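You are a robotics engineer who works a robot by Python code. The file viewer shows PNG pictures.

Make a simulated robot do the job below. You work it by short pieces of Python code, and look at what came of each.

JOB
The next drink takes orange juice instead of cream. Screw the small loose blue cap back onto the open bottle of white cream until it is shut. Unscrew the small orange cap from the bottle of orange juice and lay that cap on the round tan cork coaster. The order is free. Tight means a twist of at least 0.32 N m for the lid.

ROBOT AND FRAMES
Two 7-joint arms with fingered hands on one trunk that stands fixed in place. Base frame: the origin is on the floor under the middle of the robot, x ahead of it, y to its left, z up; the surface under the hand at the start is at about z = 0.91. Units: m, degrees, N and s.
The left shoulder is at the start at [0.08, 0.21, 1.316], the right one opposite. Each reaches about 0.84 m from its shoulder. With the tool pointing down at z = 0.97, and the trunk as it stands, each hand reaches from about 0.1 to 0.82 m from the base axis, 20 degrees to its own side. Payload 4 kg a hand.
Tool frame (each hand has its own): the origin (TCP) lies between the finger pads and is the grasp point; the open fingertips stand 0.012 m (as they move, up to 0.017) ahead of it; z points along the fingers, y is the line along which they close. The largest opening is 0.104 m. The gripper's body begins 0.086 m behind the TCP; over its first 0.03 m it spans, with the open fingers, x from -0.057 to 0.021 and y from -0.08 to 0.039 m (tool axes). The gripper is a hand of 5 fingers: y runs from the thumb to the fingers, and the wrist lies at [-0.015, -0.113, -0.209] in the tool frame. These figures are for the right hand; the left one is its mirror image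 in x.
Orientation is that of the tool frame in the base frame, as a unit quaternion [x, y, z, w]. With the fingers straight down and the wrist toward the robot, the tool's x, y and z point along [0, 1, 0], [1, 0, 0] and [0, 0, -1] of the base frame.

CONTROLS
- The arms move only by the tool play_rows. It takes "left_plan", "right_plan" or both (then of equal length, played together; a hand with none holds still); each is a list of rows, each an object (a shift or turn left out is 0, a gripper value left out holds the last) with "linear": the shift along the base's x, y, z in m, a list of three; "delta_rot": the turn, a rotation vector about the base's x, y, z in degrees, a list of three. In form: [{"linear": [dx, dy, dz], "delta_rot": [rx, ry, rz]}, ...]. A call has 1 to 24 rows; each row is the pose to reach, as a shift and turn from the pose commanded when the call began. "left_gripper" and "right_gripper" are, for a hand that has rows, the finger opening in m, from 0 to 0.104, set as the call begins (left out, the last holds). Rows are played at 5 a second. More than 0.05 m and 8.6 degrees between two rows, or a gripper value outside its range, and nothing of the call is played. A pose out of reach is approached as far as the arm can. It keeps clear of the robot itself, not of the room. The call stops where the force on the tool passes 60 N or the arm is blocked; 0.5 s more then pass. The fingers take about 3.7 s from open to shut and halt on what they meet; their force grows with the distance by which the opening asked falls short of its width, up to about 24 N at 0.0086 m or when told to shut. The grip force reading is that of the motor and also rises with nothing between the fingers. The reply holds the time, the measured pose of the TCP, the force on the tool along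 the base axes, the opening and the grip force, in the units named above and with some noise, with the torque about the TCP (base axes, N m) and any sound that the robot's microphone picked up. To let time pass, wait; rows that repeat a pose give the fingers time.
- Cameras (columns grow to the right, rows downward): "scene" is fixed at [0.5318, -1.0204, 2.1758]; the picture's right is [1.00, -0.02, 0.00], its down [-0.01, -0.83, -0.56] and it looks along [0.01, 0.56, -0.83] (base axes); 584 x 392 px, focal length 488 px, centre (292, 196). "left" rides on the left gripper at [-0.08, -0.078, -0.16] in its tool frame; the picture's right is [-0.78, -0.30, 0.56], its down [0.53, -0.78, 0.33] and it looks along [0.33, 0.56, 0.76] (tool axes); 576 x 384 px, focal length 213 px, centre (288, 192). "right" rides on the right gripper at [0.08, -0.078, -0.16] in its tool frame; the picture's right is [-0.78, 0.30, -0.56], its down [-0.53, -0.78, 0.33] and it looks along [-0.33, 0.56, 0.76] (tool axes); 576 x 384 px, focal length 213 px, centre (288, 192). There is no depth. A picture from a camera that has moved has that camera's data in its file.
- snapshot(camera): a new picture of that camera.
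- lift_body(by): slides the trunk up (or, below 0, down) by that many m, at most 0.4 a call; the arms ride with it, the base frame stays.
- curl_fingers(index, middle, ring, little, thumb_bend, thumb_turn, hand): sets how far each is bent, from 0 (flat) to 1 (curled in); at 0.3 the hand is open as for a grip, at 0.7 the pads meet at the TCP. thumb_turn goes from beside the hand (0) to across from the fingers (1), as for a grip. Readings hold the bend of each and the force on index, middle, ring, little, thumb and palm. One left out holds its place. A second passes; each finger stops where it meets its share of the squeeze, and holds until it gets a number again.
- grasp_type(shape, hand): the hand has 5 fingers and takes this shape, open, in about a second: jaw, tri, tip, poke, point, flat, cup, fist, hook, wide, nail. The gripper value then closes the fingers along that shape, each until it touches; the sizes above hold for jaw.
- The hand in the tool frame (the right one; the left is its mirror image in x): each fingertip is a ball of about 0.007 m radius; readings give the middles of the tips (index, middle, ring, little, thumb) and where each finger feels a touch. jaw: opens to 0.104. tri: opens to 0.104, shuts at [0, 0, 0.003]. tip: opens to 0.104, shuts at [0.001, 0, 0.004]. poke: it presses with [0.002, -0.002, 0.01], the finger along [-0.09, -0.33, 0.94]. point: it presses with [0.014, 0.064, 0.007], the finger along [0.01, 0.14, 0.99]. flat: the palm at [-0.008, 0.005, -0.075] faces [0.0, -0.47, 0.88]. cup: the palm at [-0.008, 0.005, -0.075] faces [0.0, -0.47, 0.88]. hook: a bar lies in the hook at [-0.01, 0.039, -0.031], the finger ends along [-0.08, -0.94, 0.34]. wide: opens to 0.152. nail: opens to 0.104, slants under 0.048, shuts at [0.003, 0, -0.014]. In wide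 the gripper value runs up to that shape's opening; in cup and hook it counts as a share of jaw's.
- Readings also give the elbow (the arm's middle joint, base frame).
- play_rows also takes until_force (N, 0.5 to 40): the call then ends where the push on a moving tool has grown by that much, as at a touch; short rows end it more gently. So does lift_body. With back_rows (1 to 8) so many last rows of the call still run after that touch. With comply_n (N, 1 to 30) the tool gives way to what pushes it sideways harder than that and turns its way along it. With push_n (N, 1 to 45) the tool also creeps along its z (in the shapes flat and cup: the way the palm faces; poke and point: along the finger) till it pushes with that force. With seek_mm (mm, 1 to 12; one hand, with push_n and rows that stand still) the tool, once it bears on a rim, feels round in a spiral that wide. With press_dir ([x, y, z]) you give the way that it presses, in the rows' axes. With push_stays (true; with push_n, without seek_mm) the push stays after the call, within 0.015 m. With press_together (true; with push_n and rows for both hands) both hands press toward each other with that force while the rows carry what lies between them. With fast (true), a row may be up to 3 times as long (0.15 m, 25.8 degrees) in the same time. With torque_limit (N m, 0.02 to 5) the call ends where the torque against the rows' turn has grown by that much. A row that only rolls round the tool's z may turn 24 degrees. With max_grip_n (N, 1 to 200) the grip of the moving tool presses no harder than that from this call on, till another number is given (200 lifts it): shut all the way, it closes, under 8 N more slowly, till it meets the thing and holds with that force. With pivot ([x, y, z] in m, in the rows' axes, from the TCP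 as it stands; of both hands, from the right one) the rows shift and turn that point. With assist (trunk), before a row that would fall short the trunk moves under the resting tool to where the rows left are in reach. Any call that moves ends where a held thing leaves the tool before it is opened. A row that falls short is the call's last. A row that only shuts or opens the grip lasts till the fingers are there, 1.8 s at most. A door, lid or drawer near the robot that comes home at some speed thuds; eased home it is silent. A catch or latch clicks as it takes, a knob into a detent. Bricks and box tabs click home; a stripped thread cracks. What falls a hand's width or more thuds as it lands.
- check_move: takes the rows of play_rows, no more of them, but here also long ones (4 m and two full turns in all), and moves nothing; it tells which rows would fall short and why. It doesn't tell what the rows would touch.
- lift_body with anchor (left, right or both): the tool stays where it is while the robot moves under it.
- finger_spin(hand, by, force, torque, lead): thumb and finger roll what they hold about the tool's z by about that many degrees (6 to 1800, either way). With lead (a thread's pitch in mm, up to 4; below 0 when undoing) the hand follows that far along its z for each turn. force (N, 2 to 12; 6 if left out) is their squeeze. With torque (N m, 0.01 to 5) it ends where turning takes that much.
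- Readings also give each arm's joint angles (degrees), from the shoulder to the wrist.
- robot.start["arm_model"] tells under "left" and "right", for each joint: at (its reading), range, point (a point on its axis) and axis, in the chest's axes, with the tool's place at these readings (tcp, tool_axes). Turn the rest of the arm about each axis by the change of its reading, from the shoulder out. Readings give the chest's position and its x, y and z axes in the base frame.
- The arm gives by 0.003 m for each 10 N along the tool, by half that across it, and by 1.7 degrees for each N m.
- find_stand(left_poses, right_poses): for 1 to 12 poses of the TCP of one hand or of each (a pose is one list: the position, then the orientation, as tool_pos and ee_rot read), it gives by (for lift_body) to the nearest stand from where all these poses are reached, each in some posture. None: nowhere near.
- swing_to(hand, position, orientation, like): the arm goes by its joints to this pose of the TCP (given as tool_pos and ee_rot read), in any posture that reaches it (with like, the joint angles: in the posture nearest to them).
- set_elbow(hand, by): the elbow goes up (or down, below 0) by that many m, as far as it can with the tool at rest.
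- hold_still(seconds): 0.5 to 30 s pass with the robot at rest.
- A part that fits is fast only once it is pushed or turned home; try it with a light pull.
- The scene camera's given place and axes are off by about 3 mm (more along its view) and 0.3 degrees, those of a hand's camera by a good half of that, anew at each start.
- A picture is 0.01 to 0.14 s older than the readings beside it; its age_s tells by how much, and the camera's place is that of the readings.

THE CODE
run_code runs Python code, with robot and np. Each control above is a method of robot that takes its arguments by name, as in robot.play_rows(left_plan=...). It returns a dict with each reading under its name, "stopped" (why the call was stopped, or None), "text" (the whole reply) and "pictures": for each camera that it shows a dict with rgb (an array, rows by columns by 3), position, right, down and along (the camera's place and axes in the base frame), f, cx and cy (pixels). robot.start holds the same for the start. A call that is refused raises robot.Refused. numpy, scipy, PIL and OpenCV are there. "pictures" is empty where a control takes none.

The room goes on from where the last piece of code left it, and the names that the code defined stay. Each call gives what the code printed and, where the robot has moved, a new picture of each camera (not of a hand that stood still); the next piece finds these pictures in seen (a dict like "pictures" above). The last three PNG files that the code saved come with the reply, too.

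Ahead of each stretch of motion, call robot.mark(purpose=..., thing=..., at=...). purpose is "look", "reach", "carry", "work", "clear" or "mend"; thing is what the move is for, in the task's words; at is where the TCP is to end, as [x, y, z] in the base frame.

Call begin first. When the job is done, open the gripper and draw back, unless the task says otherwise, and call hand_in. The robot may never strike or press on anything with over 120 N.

Request:
begin()

```text
The code runs in /workdir/runs/start0.
clock: 0.0
left_tool_pos: [0.4981, 0.0827, 1.3013]
left_ee_rot: [0.708, 0.707, 0.0, -0.002]
left_ft_force: [0.5, 0.1, 0.2]
left_torque: [-0.01, -0.01, 0.0]
left_gripper_width: 0.1036
left_grip_force: 0.1
left_shape: jaw
left_bend: [0.3, 0.3, 0.3, 0.3, 0.3, 0.97]
left_finger forces: [0.0, 0.0, 0.0, 0.0, 0.0, 0.1]
left_fingertips: [[-0.0062, 0.0582, 0.0033], [0.0111, 0.0583, 0.0042], [0.028, 0.0601, -0.0001], [0.0434, 0.0571, -0.0184], [-0.0001, -0.0588, 0.0019]]
left_joint angles: [20.3, 93.4, -49.0, 95.0, 57.7, -115.5, 56.0]
left_elbow: [0.3574, 0.3297, 1.3197]
right_tool_pos: [0.4683, -0.3948, 1.2747]
right_ee_rot: [0.708, 0.706, -0.001, 0.0]
right_ft_force: [0.6, -0.2, 0.5]
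right_torque: [-0.01, -0.03, 0.03]
right_gripper_width: 0.1036
right_grip_force: 0.0
right_shape: jaw
right_bend: [0.3, 0.3, 0.3, 0.3, 0.3, 0.97]
right_finger forces: [0.1, 0.0, 0.1, 0.0, 0.0, 0.1]
right_fingertips: [[0.0059, 0.0579, 0.003], [-0.0114, 0.0593, 0.0032], [-0.0282, 0.0589, -0.0001], [-0.0428, 0.0577, -0.019], [0.0003, -0.0585, 0.0022]]
right_joint angles: [57.4, 74.1, -26.1, 95.0, 56.7, -115.4, 6.3]
right_elbow: [0.2272, -0.4563, 1.2158]
trunk travel left (down, up): [-0.691, 0.149]
chest position: [0.0028, -0.0009, 1.3151]
chest axes: [[1.0, -0.0004, -0.0028], [0.0004, 1.0, 0.0008], [0.0028, -0.0008, 1.0]]
at 0 s; pictures: scene, right, left
```

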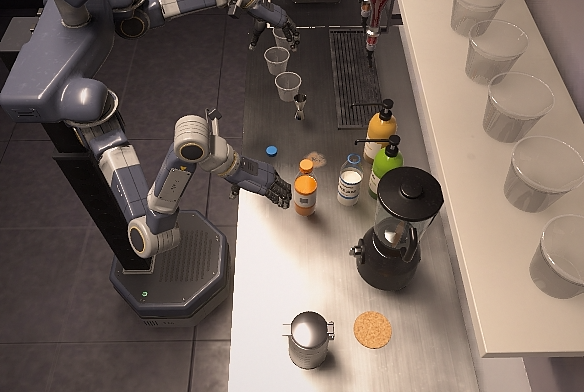

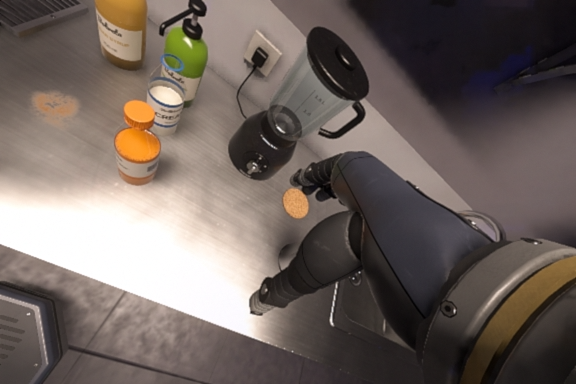

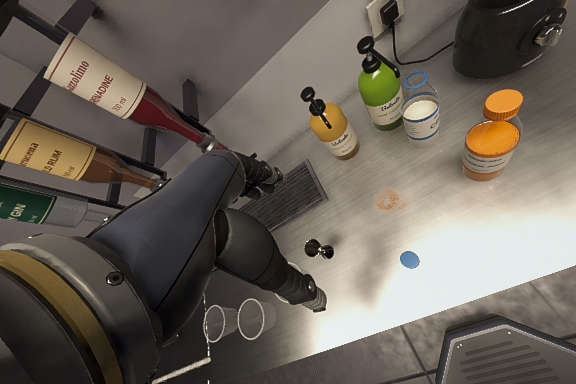

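```python
from PIL import Image
import json
S=robot.start
print(S.keys())
for k,p in S['pictures'].items():
    print(k,{a:(np.round(b,4).tolist() if a!='rgb' else b.shape) for a,b in p.items()})
print(S['arm_model'])
def crop(p,box,name,s=4):
    im=Image.fromarray(p['rgb']).crop(box)
    im=im.resize((im.width*s,im.height*s),Image.LANCZOS); im.save(name)
P0=S['pictures']
crop(P0['scene'],(230,80,450,260),'a.png',5)
crop(P0['right'],(80,20,240,200),'b.png',6)
crop(P0['left'],(370,50,550,290),'c.png',5)
```

```text
dict_keys(['stopped', 'text', 'clock', 'left_tool_pos', 'left_ee_rot', 'left_ft_force', 'left_torque', 'left_gripper_width', 'left_grip_force', 'left_shape', 'left_bend', 'left_finger forces', 'left_fingertips', 'left_joint angles', 'left_elbow', 'right_tool_pos', 'right_ee_rot', 'right_ft_force', 'right_torque', 'right_gripper_width', 'right_grip_force', 'right_shape', 'right_bend', 'right_finger forces', 'right_fingertips', 'right_joint angles', 'right_elbow', 'trunk travel left (down, up)', 'chest position', 'chest axes', 'pictures', 'arm_model'])
scene {'position': [0.5318, -1.0204, 2.1758], 'right': [0.9999, -0.0151, 0.0], 'down': [-0.0125, -0.8253, -0.5645], 'along': [0.0085, 0.5645, -0.8254], 'f': 488.0, 'cx': 292.0, 'cy': 196.0, 'age_s': 0.111, 'rgb': (392, 584, 3)}
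right {'position': [0.3891, -0.3144, 1.4357], 'right': [0.2962, -0.7774, 0.5549], 'down': [-0.7772, -0.5339, -0.3331], 'along': [0.5552, -0.3326, -0.7623], 'f': 212.9, 'cx': 288.0, 'cy': 192.0, 'age_s': 0.106, 'rgb': (384, 576, 3)}
left {'position': [0.4218, 0.0012, 1.4623], 'right': [-0.2974, -0.7752, -0.5573], 'down': [-0.7774, 0.5354, -0.3299], 'along': [0.5542, 0.3352, -0.762], 'f': 212.9, 'cx': 288.0, 'cy': 192.0, 'age_s': 0.084, 'rgb': (384, 576, 3)}
{'left': {'at': [20.28, 93.37, -48.99, 94.96, 57.71, -115.48, 56.0], 'range': [[-107.0, 107.0], [-66.0, 124.0], [-147.0, 147.0], [2.0, 147.0], [-164.0, 164.0], [-115.0, 115.0], [-172.0, 172.0]], 'point': [[0.0762, 0.2112, 0.0701], [0.0764, 0.2111, 0.0001], [0.1606, 0.2423, 0.0056], [0.3528, 0.3294, 0.0053], [0.3473, 0.2519, 0.0652], [0.3763, 0.0994, 0.1975], [0.4186, 0.0993, 0.1418]], 'axis': [[-0.0028, 0.0008, 1.0], [0.3467, -0.938, 0.0018], [-0.9362, -0.3461, -0.061], [0.2712, -0.6008, -0.752], [-0.1418, 0.7478, -0.6486], [-0.66, -0.5598, -0.5011], [-0.605, 0.0005, 0.7962]], 'slides': [False, False, False, False, False, False, False], 'tcp': [0.4906, 0.0842, -0.0112], 'tool_axes': [[-0.0002, 1.0, -0.0008], [1.0, 0.0002, 0.004], [0.004, -0.0008, -1.0]]}, 'right': {'at': [57.4, 74.07, -26.12, 94.95, 56.66, -115.43, 6.32], 'range': [[-107.0, 107.0], [-66.0, 124.0], [-147.0, 147.0], [2.0, 147.0], [-164.0, 164.0], [-115.0, 115.0], [-172.0, 172.0]], 'point': [[0.0762, -0.2088, 0.0705], [0.0764, -0.2089, 0.0005], [0.1231, -0.2818, -0.024], [0.222, -0.4526, -0.0985], [0.2544, -0.4269, -0.0096], [0.3471, -0.4065, 0.1709], [0.3895, -0.4065, 0.1152]], 'axis': [[0.0028, -0.0008, -1.0], [-0.8425, -0.5387, -0.0019], [0.5188, -0.8104, -0.2724], [-0.6926, -0.5851, 0.4219], [0.4546, 0.1001, 0.8851], [0.0873, -0.9939, 0.0676], [0.6054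, -0.0009, -0.7959]], 'slides': [False, False, False, False, False, False, False], 'tcp': [0.4616, -0.3917, -0.0378], 'tool_axes': [[0.0003, 1.0, -0.001], [1.0, -0.0003, 0.0045], [0.0045, -0.001, -1.0]]}}
at 0 s; pictures: a.png, b.png, c.png
```

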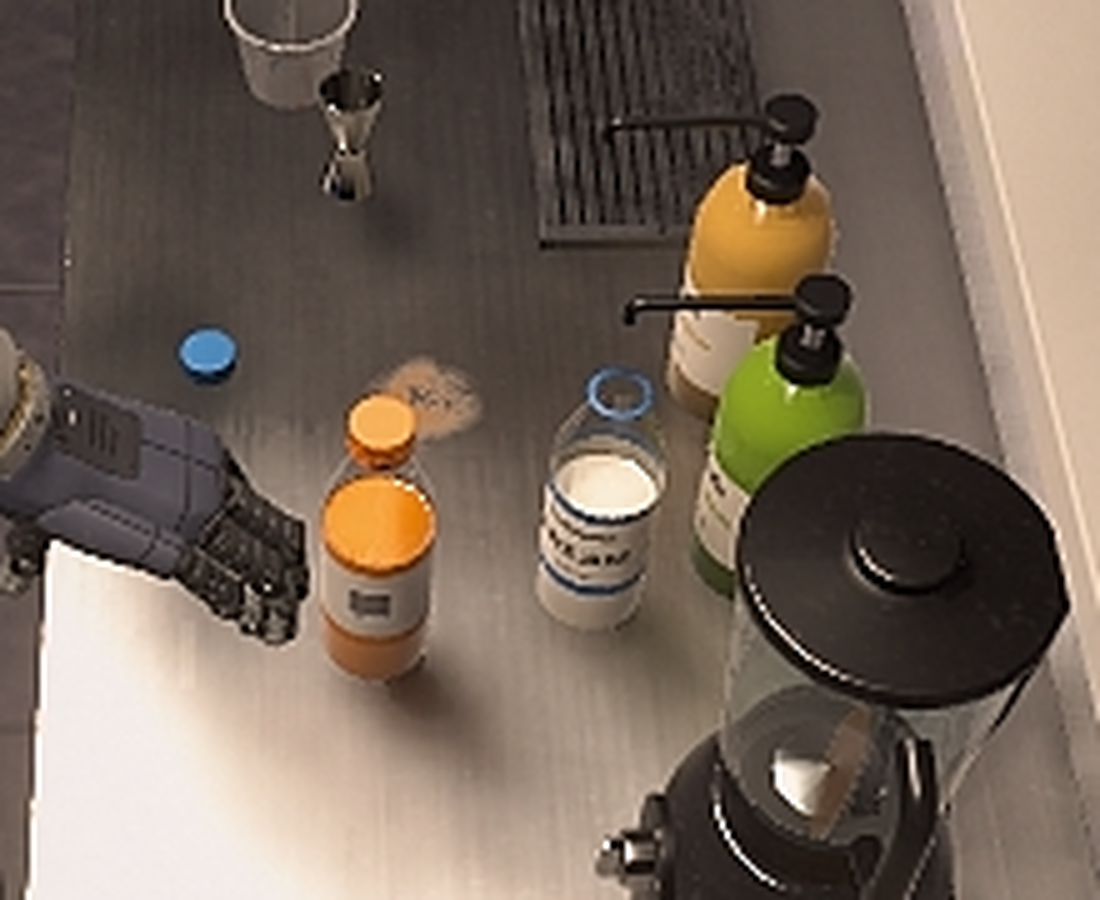

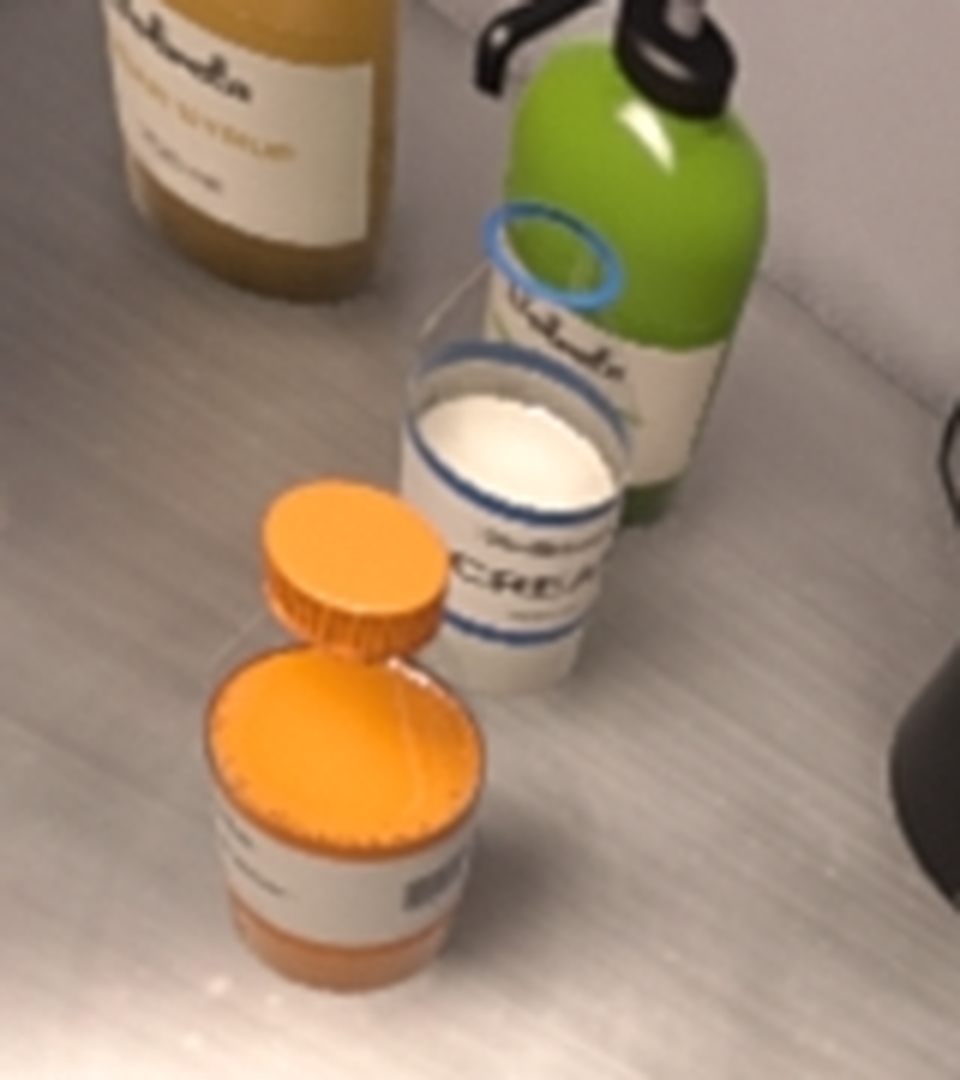

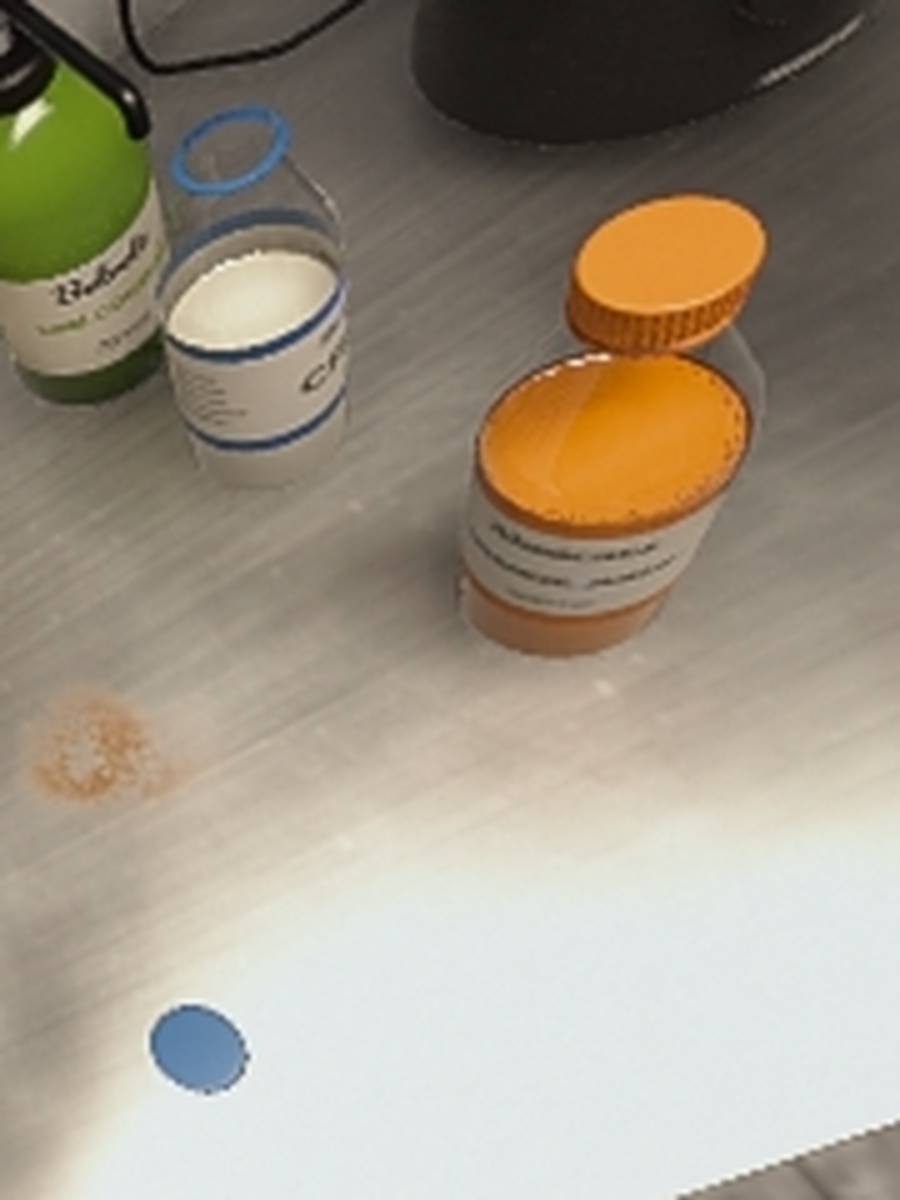

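```python
from scipy.spatial.transform import Rotation as Rot
def ray(p,u,v):
    d=np.array(p['along'])+np.array(p['right'])*(u-p['cx'])/p['f']+np.array(p['down'])*(v-p['cy'])/p['f']
    return np.array(p['position']),d/np.linalg.norm(d)
def tri(obs):
    A=np.zeros((3,3));b=np.zeros(3)
    for p,u,v in obs:
        o,d=ray(p,u,v);M=np.eye(3)-np.outer(d,d);A+=M;b+=M@o
    x=np.linalg.solve(A,b)
    res=[np.round(np.array(proj(p,x))-[u,v],1).tolist() for p,u,v in obs]
    return np.round(x,4),res
def proj(p,x):
    d=np.array(x)-np.array(p['position']);z=d@np.array(p['along'])
    return (p['cx']+p['f']*(d@np.array(p['right']))/z,p['cy']+p['f']*(d@np.array(p['down']))/z)
def onz(p,u,v,z):
    o,d=ray(p,u,v);return np.round(o+d*(z-o[2])/d[2],4)
sc,r,l=P0['scene'],P0['right'],P0['left']
print('ocap',tri([(sc,306.4,164),(r,139.2,111.3),(l,503.8,101)]))
print('ring',tri([(sc,354,158.6),(r,172.2,62.7),(l,416.2,80)]))
print('bcap',tri([(sc,271.6,150),(l,409.8,259.6)]))
print('coaster',tri([(sc,372.5,329.5),(r,295.5,203)]))
print('green pump top',tri([(sc,230+824/5,80+293/5),(l,365.5,44),(r,198,6)]))
print('green nozzle',tri([(sc,230+630/5,80+320/5),(l,370+138/5,50+133/5),(r,80+488/6,20+90/6)]))
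crop(P0['scene'],(230,220,470,392),'a.png',5)
crop(P0['right'],(200,0,400,260),'b.png',4)
crop(P0['left'],(270,10,470,190),'c.png',5)
```

```text
ocap (array([ 0.5854, -0.1916,  1.1239]), [[0.6, -1.2], [2.4, 1.1], [1.2, 2.0]])
ring (array([ 0.7212, -0.1582,  1.1048]), [[0.7, -1.5], [1.4, 1.3], [1.1, 1.3]])
bcap (array([0.4822, 0.029 , 0.9164]), [[0.8, -0.2], [1.0, 1.1]])
coaster (array([ 0.7531, -0.5843,  0.9073]), [[0.4, -0.3], [-0.0, 0.4]])
green pump top (array([ 0.8299, -0.1319,  1.1552]), [[0.4, -0.9], [0.8, 0.8], [0.7, 0.5]])
green nozzle (array([ 0.7258, -0.1315,  1.136 ]), [[0.7, -1.4], [1.4, 1.3], [1.3, 1.2]])
at 0 s; pictures: a.png, b.png, c.png
```

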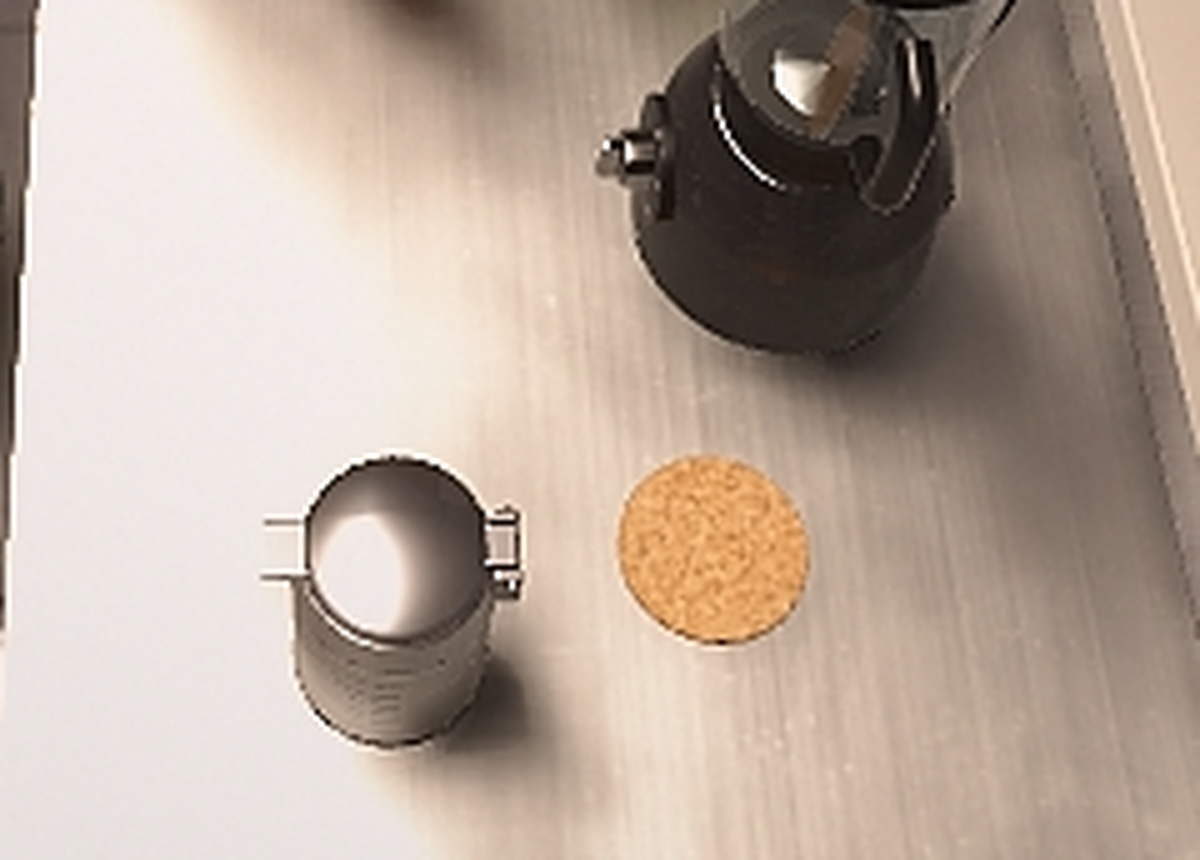

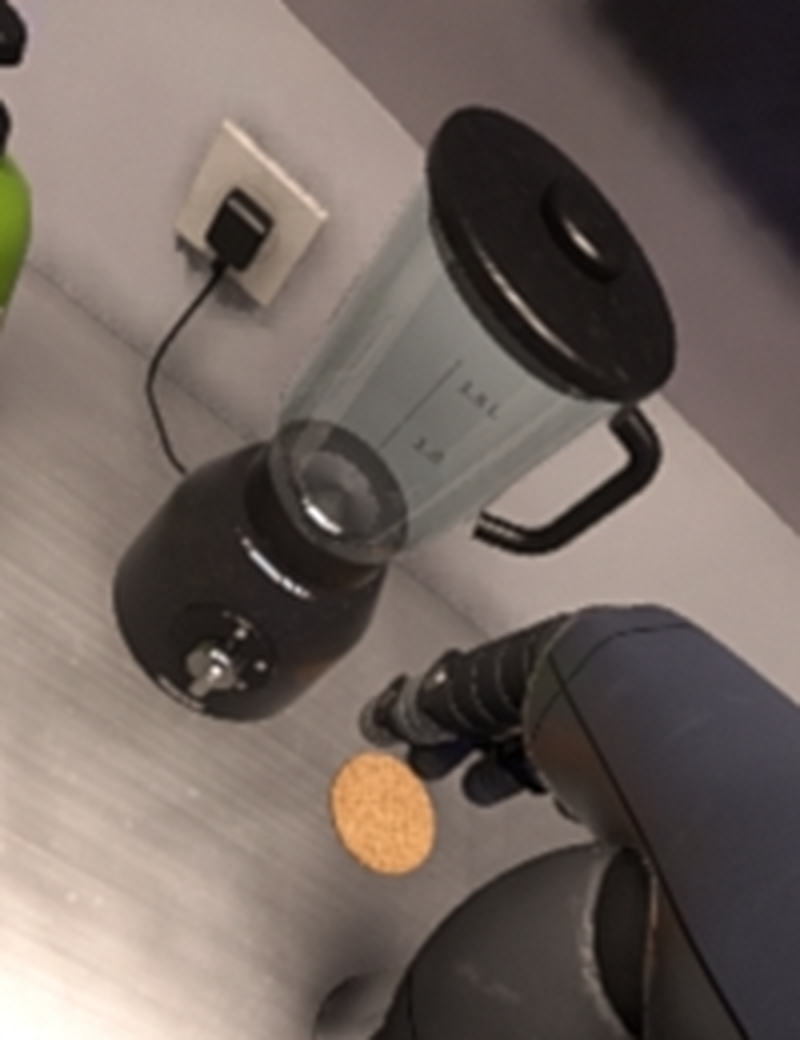

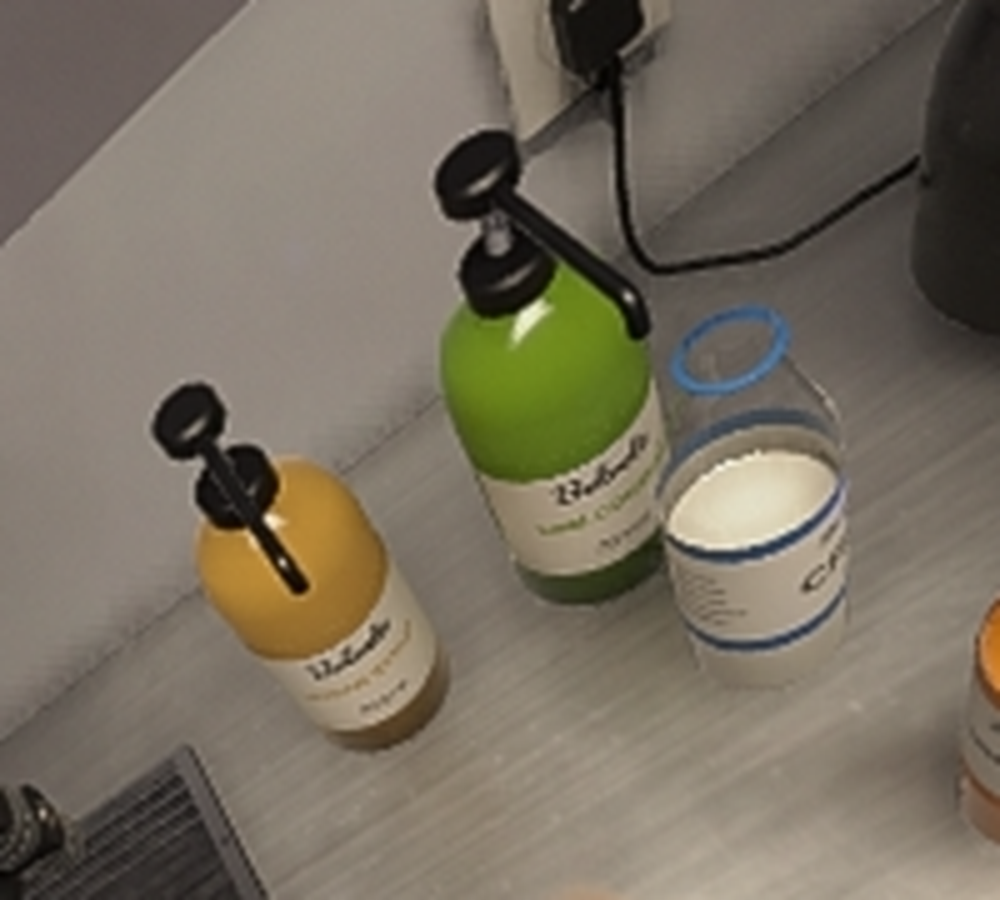

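```python
import cv2
from scipy.optimize import least_squares
def avg(cam,n=4):
    ps=[robot.snapshot(camera=cam)['pictures'][cam] for i in range(n)]
    p=dict(ps[-1]);p['rgb']=np.mean([q['rgb'].astype(float) for q in ps],0).round().astype(np.uint8)
    for k in['position','right','down','along']: p[k]=np.mean([q[k] for q in ps],0)
    return p
A0={c:avg(c) for c in['scene','right','left']}
for c in A0: print(c,np.round(A0[c]['position'],4),np.round(A0[c]['along'],4))
def circ(c,rad,n=72):
    t=np.linspace(0,2*np.pi,n);return np.array(c)+rad*np.c_[np.cos(t),np.sin(t),0*t]
def overlay(p,box,name,s,curves=(),pts=(),grid=0):
    im=Image.fromarray(p['rgb']).crop(box);im=np.array(im.resize((im.width*s,im.height*s),Image.BICUBIC))
    for cv in curves:
        q=np.array([proj(p,x) for x in cv]);q=(q-box[:2])*s
        cv2.polylines(im,[np.round(q).astype(np.int32)],False,(255,0,255),1,cv2.LINE_AA)
    for x in pts:
        q=(np.array(proj(p,x))-box[:2])*s;cv2.drawMarker(im,tuple(np.round(q).astype(int).tolist()),(0,255,0),cv2.MARKER_CROSS,10,1)
    Image.fromarray(im).save(name)
crop(A0['right'],(105,45,205,190),'a.png',8)
crop(A0['left'],(390,60,530,190),'b.png',8)
crop(A0['scene'],(255,130,405,225),'c.png',8)
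```

```text
scene [ 0.5318 -1.0204  2.1758] [ 0.0085  0.5645 -0.8254]
right [ 0.3891 -0.3144  1.4357] [ 0.5552 -0.3326 -0.7623]
left [4.2180e-01 1.2000e-03 1.4623e+00] [ 0.5542  0.3352 -0.762 ]
at 0 s; pictures: a.png, b.png, c.png
```

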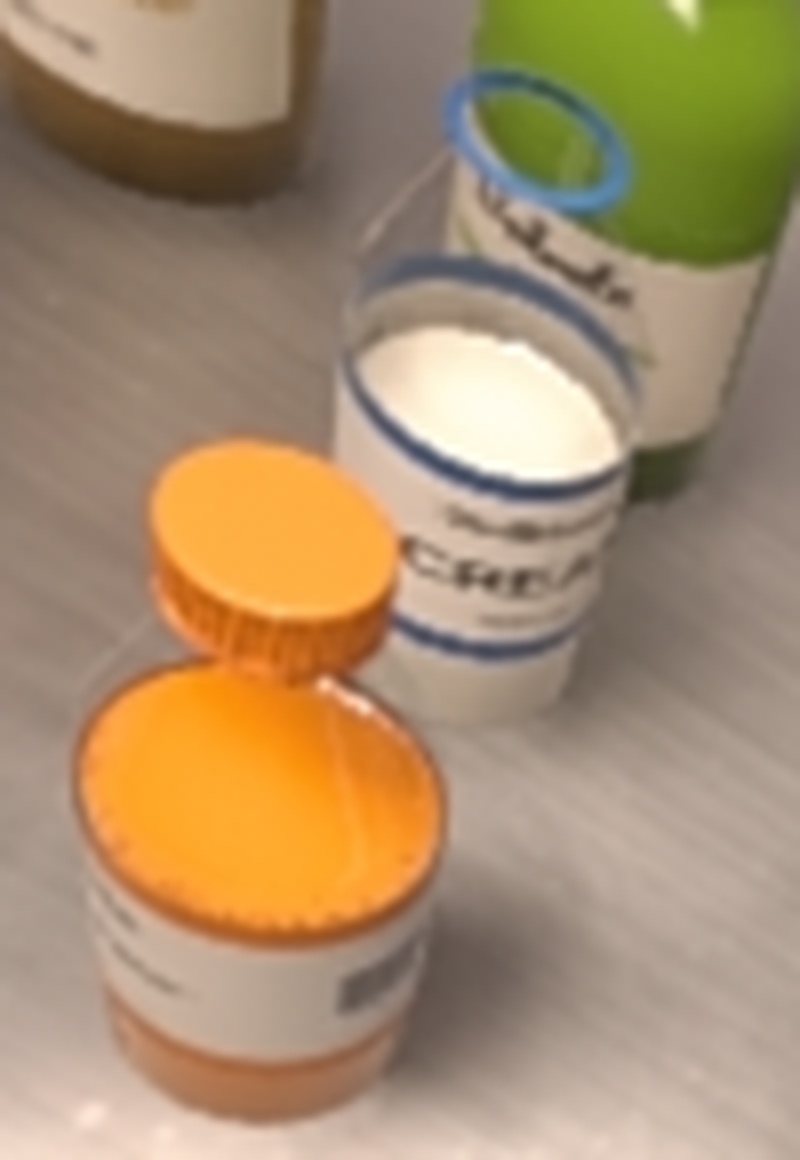

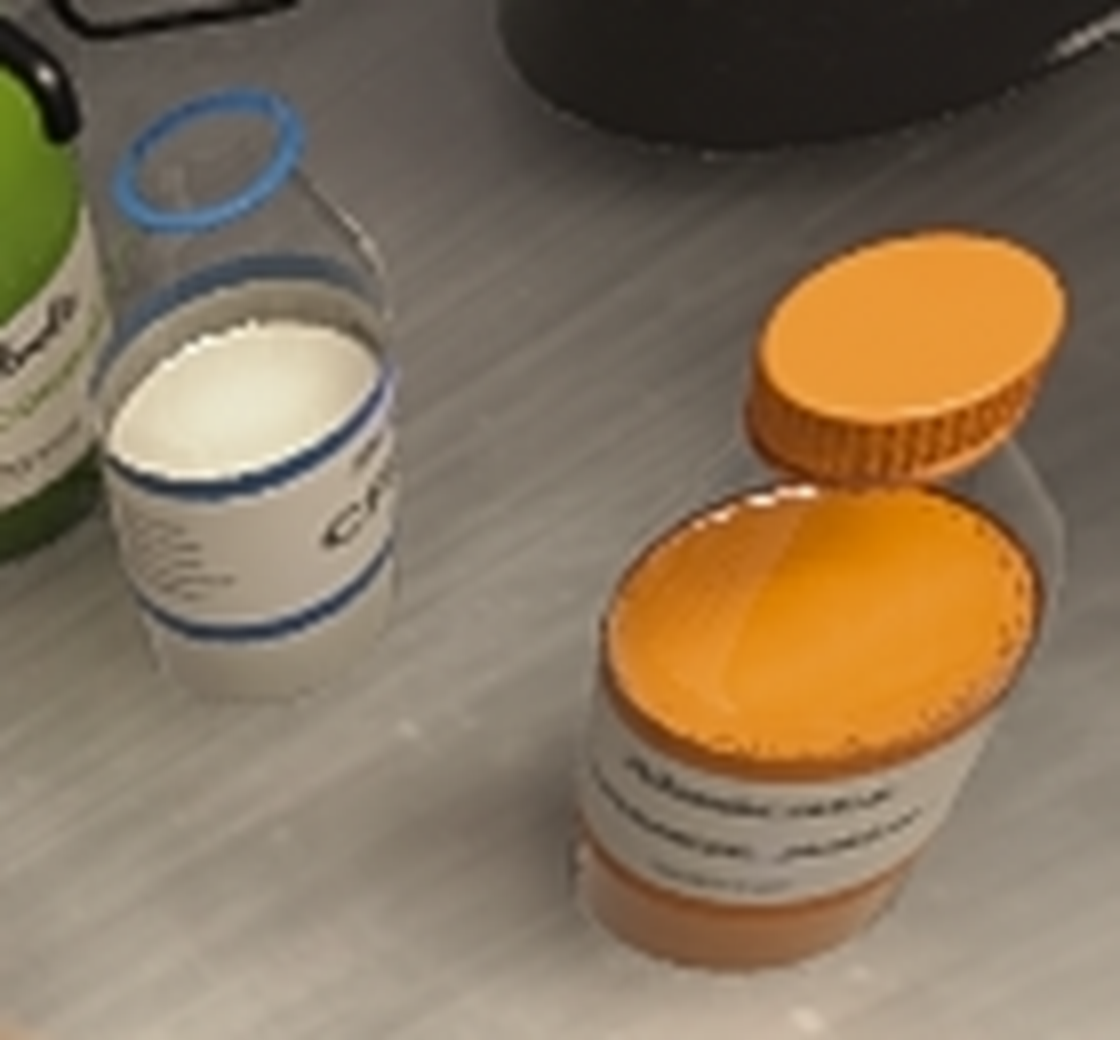

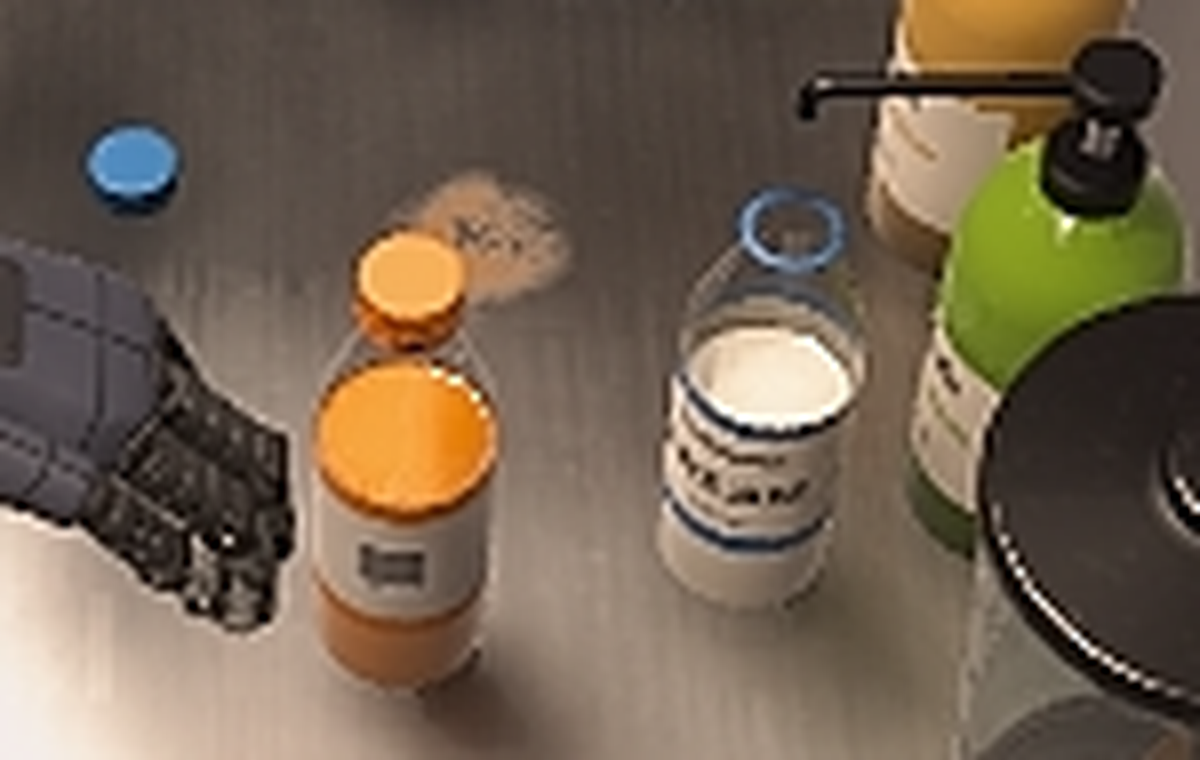

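```python
sc,r,l=A0['scene'],A0['right'],A0['left']
def px(pts,o,s=8): return np.array(pts,float)/s+o
oR,oL,oS=(105,45),(390,60),(255,130)
def fitc(obs,x0,fix=None):
    def f(x):
        x=x.copy()
        if fix: 
            for k,v in fix.items(): x[k]=v
        out=[]
        for p,pts in obs:
            q=np.array([proj(p,c) for c in circ(x[:3],x[3],361)])
            a=q[:-1];b=q[1:];d=b-a
            for u in pts:
                t=np.clip(((u-a)*d).sum(1)/(d*d).sum(1),0,1);e=u-(a+t[:,None]*d);i=np.argmin((e*e).sum(1))
                out.append((d[i,0]*e[i,1]-d[i,1]*e[i,0])/np.linalg.norm(d[i]))
        return np.array(out)
    s=least_squares(f,np.array(x0,float),x_scale=0.001,diff_step=1e-5)
    x=s.x.copy()
    if fix:
        for k,v in fix.items(): x[k]=v
    return np.round(x,4),round(float(np.sqrt(np.mean(s.fun**2))),2)
oc=[(r,px([(148,510),(185,455),(250,438),(320,457),(380,510),(398,560),(365,608),(300,620),(220,600),(165,555)],oR)),
    (l,px([(758,355),(790,290),(860,247),(950,231),(1030,255),(1066,305),(1035,365),(960,408),(870,422),(790,402)],oL)),
    (sc,px([(357,275),(375,242),(412,231),(450,243),(467,275),(450,308),(412,320),(375,308)],oS))]
print('ocap',fitc(oc[:2],[.585,-.19,1.124,.02]),fitc(oc,[.585,-.19,1.124,.02]))
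rg=[(r,px([(443,112),(465,76),(510,68),(570,88),(615,130),(631,172),(610,205),(560,213),(500,192),(460,155)],oR)),
    (l,px([(112,190),(130,143),(180,105),(240,88),(288,100),(305,135),(280,185),(230,220),(170,233),(128,218)],oL)),
    (sc,px([(738,228),(755,197),(793,185),(832,198),(848,230),(832,262),(793,274),(755,261)],oS))]
print('ring',fitc(rg[:2],[.72,-.158,1.105,.02]),fitc(rg,[.72,-.158,1.105,.02]))
b1=[(r,px([(350,380),(400,437),(470,477),(540,492),(600,478),(420,265),(500,275),(570,310),(620,360)],oR)),
    (l,px([(115,465),(190,490),(260,478),(330,440),(380,390),(130,340),(200,287),(280,265),(340,275)],oL))]
print('cream band top',fitc(b1,[.72,-.158,1.03,.033]))
b2=[(r,px([(405,622),(450,642),(500,650),(550,645),(575,632)],oR)),(l,px([(145,608),(190,628),(240,634),(300,622),(350,595),(385,560)],oL))]
print('cream band low',fitc(b2,[.72,-.158,.96,.033]))
j1=[(r,px([(73,780),(100,705),(190,657),(400,720),(447,820),(400,910),(290,942),(170,912),(100,850)],oR)),
    (l,px([(600,640),(650,555),(740,503),(950,490),(1020,540),(1045,605),(1000,690),(900,755),(770,778),(660,745)],oL))]
print('juice top',fitc(j1,[.585,-.19,1.05,.033]))
cb=[(r,px([(420,715),(480,728),(540,715),(572,680)],oR)),(l,px([(160,670),(200,695),(260,702),(330,685),(380,645)],oL))]
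print('cream base',fitc(cb,[.72,-.158,.91,.033],{3:.033}))
jb=[(r,px([(125,1050),(180,1100),(260,1122),(340,1110),(395,1070)],oR)),(l,px([(580,890),(640,948),(730,970),(820,955),(890,910)],oL))]
print('juice base',fitc(jb,[.585,-.19,.91,.033],{3:.034}))
print('blue cap',[onz(l,409.8,259.6,z) for z in(.91,.925)],[onz(sc,255+133/8,130+160/8,z) for z in(.91,.925)])
print('blender top',tri([(sc,411.5,188),(r,200+590/4,228/4)]))
print('blender knob',tri([(sc,230+605/5,220+157/5),(r,200+205/4,675/4),(l,552,37)]))
print('handle',tri([(sc,230+912/5,220+50/5),(r,200+648/4,455/4)]),tri([(sc,230+888/5,220+200/5),(r,200+545/4,538/4)]))
print('yellow top',tri([(sc,230+792/5,80+113/5),(l,270+186/5,10+413/5)]),'nozzle',tri([(sc,230+612/5,80+140/5),(l,270+300/5,10+588/5)]))
print('jigger',tri([(sc,230+352/5,80+90/5),(l,312,247)]),onz(sc,230+347/5,80+183/5,.91))
print('canister base',onz(sc,230+390/5,220+655/5,.91),[onz(sc,230+395/5,220+550/5,z) for z in (1.0,1.05,1.1)])
print('cups',[onz(sc,u,v,.91) for u,v in[(288,94),(277,68)]],'edge',onz(sc,240,190,.91),onz(sc,232,350,.91))
crop(A0['left'],(390,240,430,280),'a.png',16)
crop(A0['scene'],(0,0,584,392),'b.png',2)
crop(A0['left'],(0,0,576,384),'c.png',2)
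```

```text
ocap (array([ 0.5859, -0.1901,  1.1269,  0.0182]), 1.13) (array([ 0.5864, -0.1908,  1.1253,  0.0185]), 1.4)
ring (array([ 0.7215, -0.1567,  1.1074,  0.0189]), 0.7) (array([ 0.7224, -0.1575,  1.1057,  0.0192]), 1.14)
cream band top (array([ 0.7216, -0.157 ,  1.0304,  0.0334]), 0.68)
cream band low (array([ 0.7245, -0.1579,  0.9551,  0.0336]), 0.32)
juice top (array([ 0.5863, -0.1902,  1.0323,  0.0342]), 0.91)
cream base (array([ 0.7235, -0.1578,  0.9141,  0.033 ]), 0.34)
juice base (array([ 0.5873, -0.1918,  0.9197,  0.034 ]), 0.68)
blue cap [array([0.4857, 0.0299, 0.91  ]), array([0.484 , 0.0292, 0.925 ])] [array([0.4792, 0.0335, 0.91  ]), array([0.4799, 0.021 , 0.925 ])]
blender top (array([ 0.8084, -0.3939,  1.2878]), [[0.2, -0.6], [-0.0, 1.0]])
blender knob (array([ 0.7075, -0.3921,  0.9913]), [[1.8, -1.3], [0.6, 0.5], [2.5, 1.8]])
handle (array([ 0.8006, -0.4858,  1.2461]), [[-1.7, 2.5], [0.2, -3.5]]) (array([ 0.8114, -0.503 ,  1.1548]), [[1.0, -1.4], [-0.0, 1.7]])
yellow top (array([0.8304, 0.0063, 1.1564]), [[0.7, -1.1], [1.5, 0.6]]) nozzle (array([0.7282, 0.008 , 1.1339]), [[0.8, -1.0], [1.7, 0.8]])
jigger (array([0.5827, 0.1981, 0.9914]), [[1.1, -0.9], [1.7, 1.2]]) [0.5761 0.185  0.91  ]
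canister base [ 0.5788 -0.6401  0.91  ] [array([ 0.5797, -0.6158,  1.    ]), array([ 0.5776, -0.633 ,  1.05  ]), array([ 0.5756, -0.6502,  1.1   ])]
cups [array([0.537 , 0.2986, 0.91  ]), array([0.4964, 0.4399, 0.91  ])] edge [ 0.3804 -0.1292  0.91  ] [ 0.3825 -0.6345  0.91  ]
at 0 s; pictures: a.png, b.png, c.png
```

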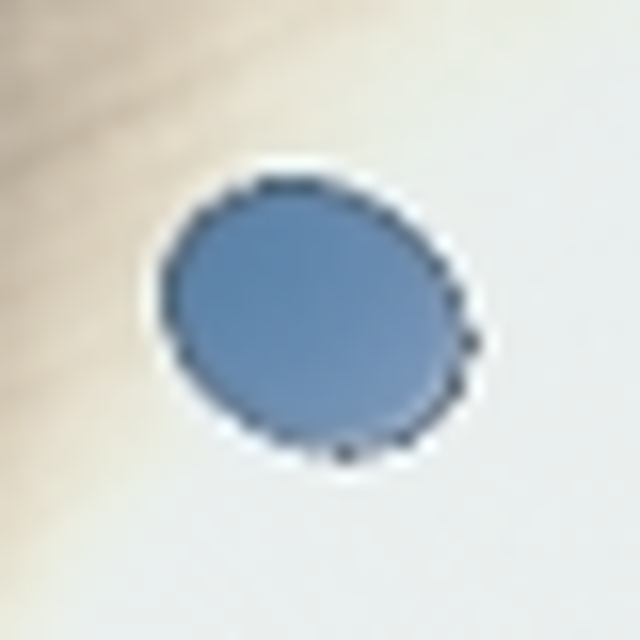

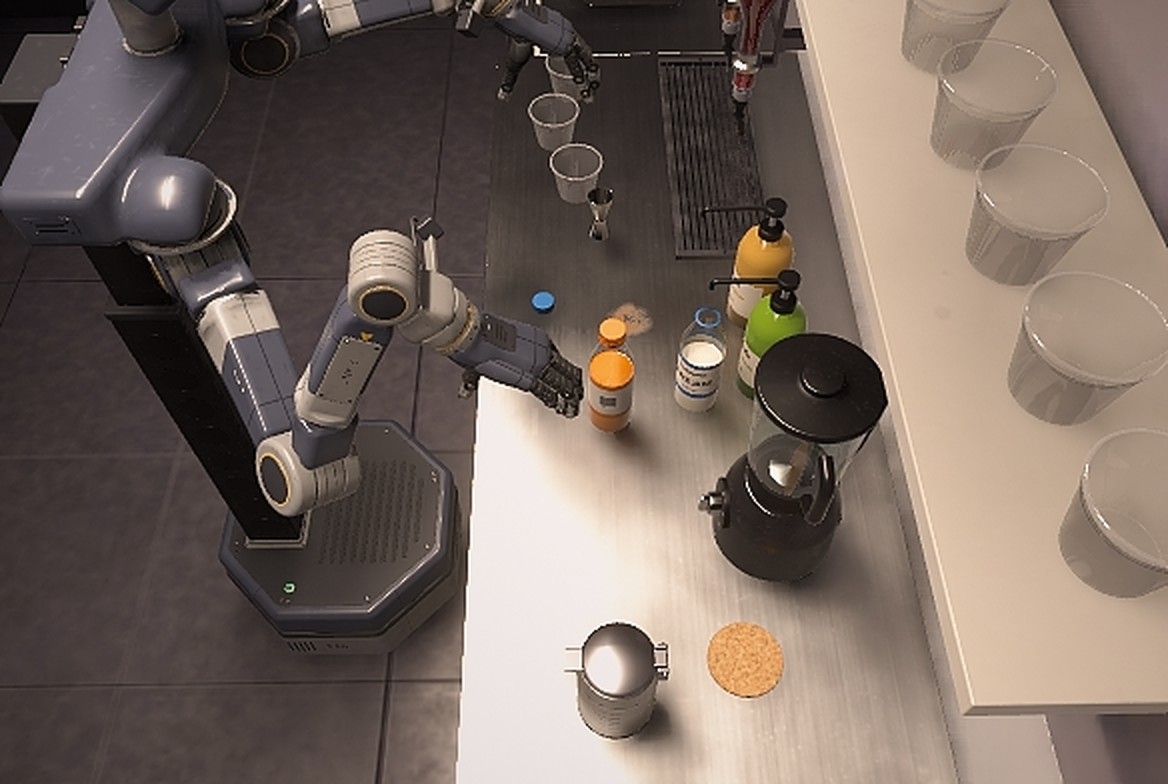

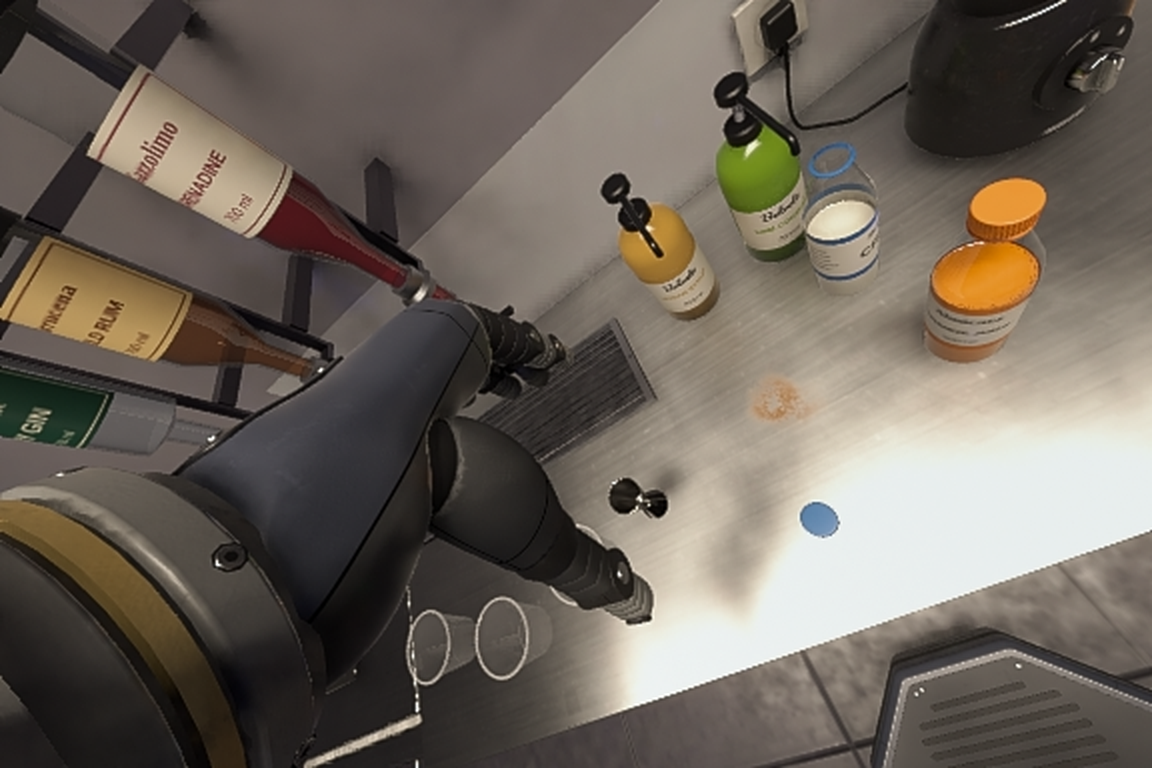

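```python
AM=S['arm_model']
def fk(h,q,cz=1.3151):
    m=AM[h];R=np.eye(3);t=np.zeros(3);pts=[]
    for i in range(7):
        p=np.array(m['point'][i]);a=np.array(m['axis'][i]);a=a/np.linalg.norm(a)
        pts.append(R@p+t)
        Ri=Rot.from_rotvec(a*np.radians(q[i]-m['at'][i])).as_matrix()
        t=t+R@(p-Ri@p);R=R@Ri
    C=np.array(S['chest axes']).T;c=np.array([S['chest position'][0],S['chest position'][1],cz])
    return C@(R@np.array(m['tcp'])+t)+c, C@R@np.array(m['tool_axes']).T, [C@p+c for p in pts]
for h in('left','right'):
    p,R,pts=fk(h,S[h+'_joint angles']);print(p.round(4),pts[3].round(3),pts[5].round(3),np.linalg.norm(pts[3]-pts[1]),np.linalg.norm(pts[5]-pts[3]))
q=list(S['right_joint angles'])
for e in(2,10,20,30):
    q[3]=e;pts=fk('right',q)[2];print(e,np.linalg.norm(pts[5]-pts[1]))
RD=Rot.from_matrix(np.array([[0,1,0],[1,0,0],[0,0,-1]]).T)
def down(yaw,tilt=0): return Rot.from_euler('z',yaw,degrees=True)*Rot.from_euler('y',-tilt,degrees=True)*RD
RS=Rot.from_matrix(np.array([[0,0,-1],[0,1,0],[1,0,0]]).T)
def side(yaw,pitch=0): return Rot.from_euler('z',yaw,degrees=True)*Rot.from_euler('y',pitch,degrees=True)*RS
def pose(p,R): return [float(x) for x in list(p)+list(R.as_quat())]
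def fs(**k):
    try: return robot.find_stand(**k)['text'][:200]
    except robot.Refused as e: return 'REF '+str(e)
u=np.array([.673,-.375,0]);u/=np.linalg.norm(u)
for off in(0,.015):
  for t in(10,15,20,25,30):
    print('coaster',off,t,fs(right_poses=[pose(np.array([.752,-.585,.935])-off*u,down(-33,t))]))
for y,pt in[(-60,0),(-60,15),(-75,0),(-75,15)]:
    print('L',y,pt,fs(left_poses=[pose([.726,-.166,1.01],side(y,pt)),pose([.73,-.205,1.01],side(y,pt))]))
for y in(30,0,-30,-60):
    print('R',y,fs(right_poses=[pose([.725,-.197,1.13],down(y))]))
gb=[(l,px([(515,565),(545,595),(590,603),(630,592),(660,565)],(270,10),5)),(sc,px([(908,490),(925,530),(965,555)],oS))]
print('green base',fitc(gb,[.83,-.132,.912,.04],{2:.912}))
overlay(l,(290,20,470,170),'a.png',6,[circ([.83,-.1315,z],.042) for z in(.912,.98,1.05)])
```

```text
[0.4933 0.0833 1.3027] [0.356 0.328 1.32 ] [0.379 0.098 1.512] 0.3006981353370325 0.3006549143023396
[ 0.4642 -0.3925  1.2761] [ 0.224 -0.454  1.216] [ 0.35  -0.407  1.485] 0.300650218901617 0.3005866687345795
2 0.5991124651465664
10 0.5941308688983341
20 0.5838376187254007
30 0.5691010220126587
coaster 0 10 by: None
coaster 0 15 by: None
coaster 0 20 by: None
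coaster 0 25 by: None
coaster 0 30 by: -0.2
coaster 0.015 10 by: None
coaster 0.015 15 by: None
coaster 0.015 20 by: None
coaster 0.015 25 by: -0.2
coaster 0.015 30 by: -0.2
L -60 0 by: -0.3
L -60 15 by: -0.2
L -75 0 by: -0.3
L -75 15 by: -0.2
R 30 by: 0.0
R 0 by: 0.0
R -30 by: 0.0
R -60 by: None
green base (array([ 0.8386, -0.1386,  0.912 ,  0.0489]), 0.75)
at 0 s; pictures: scene, a.png
```

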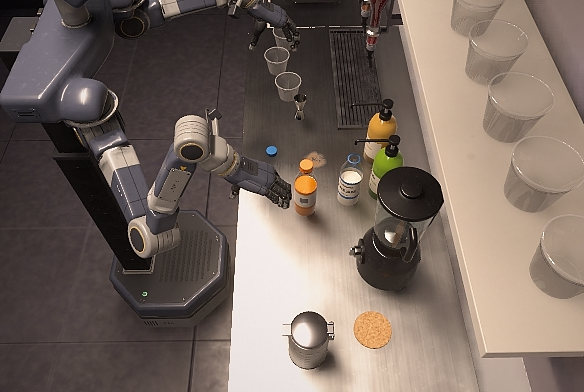

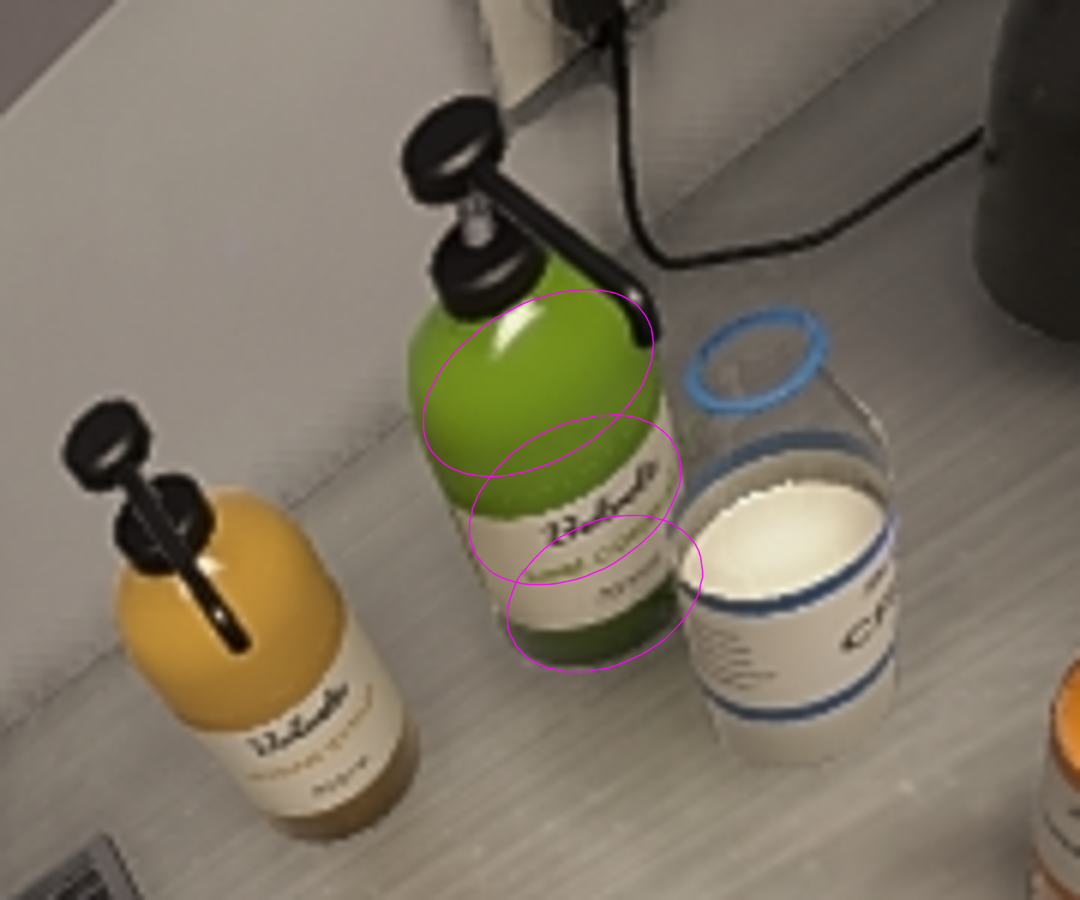

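```python
ST=S
def cur(h,st=None):
    st=st or ST
    return np.array(st[h+'_tool_pos']),Rot.from_quat(st[h+'_ee_rot'])
def row(p0,R0,p,R): return {'linear':[float(x) for x in np.array(p)-p0],'delta_rot':[float(x) for x in (R*R0.inv()).as_rotvec(degrees=True)]}
def chk(h,ps):
    p0,R0=cur(h)
    try: return robot.check_move(**{h+'_plan':[row(p0,R0,p,R) for p,R in ps]})['text']
    except robot.Refused as e: return 'REF '+str(e)
print(chk('right',[([x,-.195,1.107],down(0)) for x in(.6,.7,.74,.75,.76,.77,.78,.79,.80,.82)]))
print(chk('left',[([.6,0,1.2],side(-60,30)),([.68,-.08,1.01],side(-60,15)),([.726,-.166,1.01],side(-60,15))]))
print(chk('right',[([.44,-.2,1.05],down(20)),([.484,.029,.98],down(30)),([.484,.029,.93],down(30))]))
print(robot.check_move.__doc__)
```

```text
right hand would fall short: row 9, 10 (row 9: joint 4 at its end (1 is at the shoulder); short by 0.005 m and 0.0 degrees; no clear posture reaches the last pose from here; it does with the tool turned by [0.0, -30.0, 0.0] degrees about the base axes; with assist the robot looks for a place from which the rows are in reach)
right fingertips at the last pose, as now bent (base frame): [[0.877, -0.187, 1.105], [0.878, -0.204, 1.104], [0.878, -0.221, 1.108], [0.876, -0.236, 1.127], [0.76, -0.193, 1.106]]
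left hand would fall short: row 3 (row 3: joint 7 at its end (1 is at the shoulder); short by 0.007 m and 0.0 degrees; another posture of the arm reaches the last pose; with assist the robot looks for a place from which the rows are in reach)
left fingertips at the last pose, as now bent (base frame): [[0.777, -0.14, 1.016], [0.776, -0.137, 0.999], [0.772, -0.129, 0.984], [0.759, -0.112, 0.974], [0.674, -0.197, 1.011]]
every row is in reach
right fingertips at the last pose, as now bent (base frame): [[0.53, 0.065, 0.928], [0.539, 0.051, 0.927], [0.548, 0.036, 0.931], [0.554, 0.022, 0.95], [0.432, 0.001, 0.929]]
None
at 0 s; pictures: scene
```

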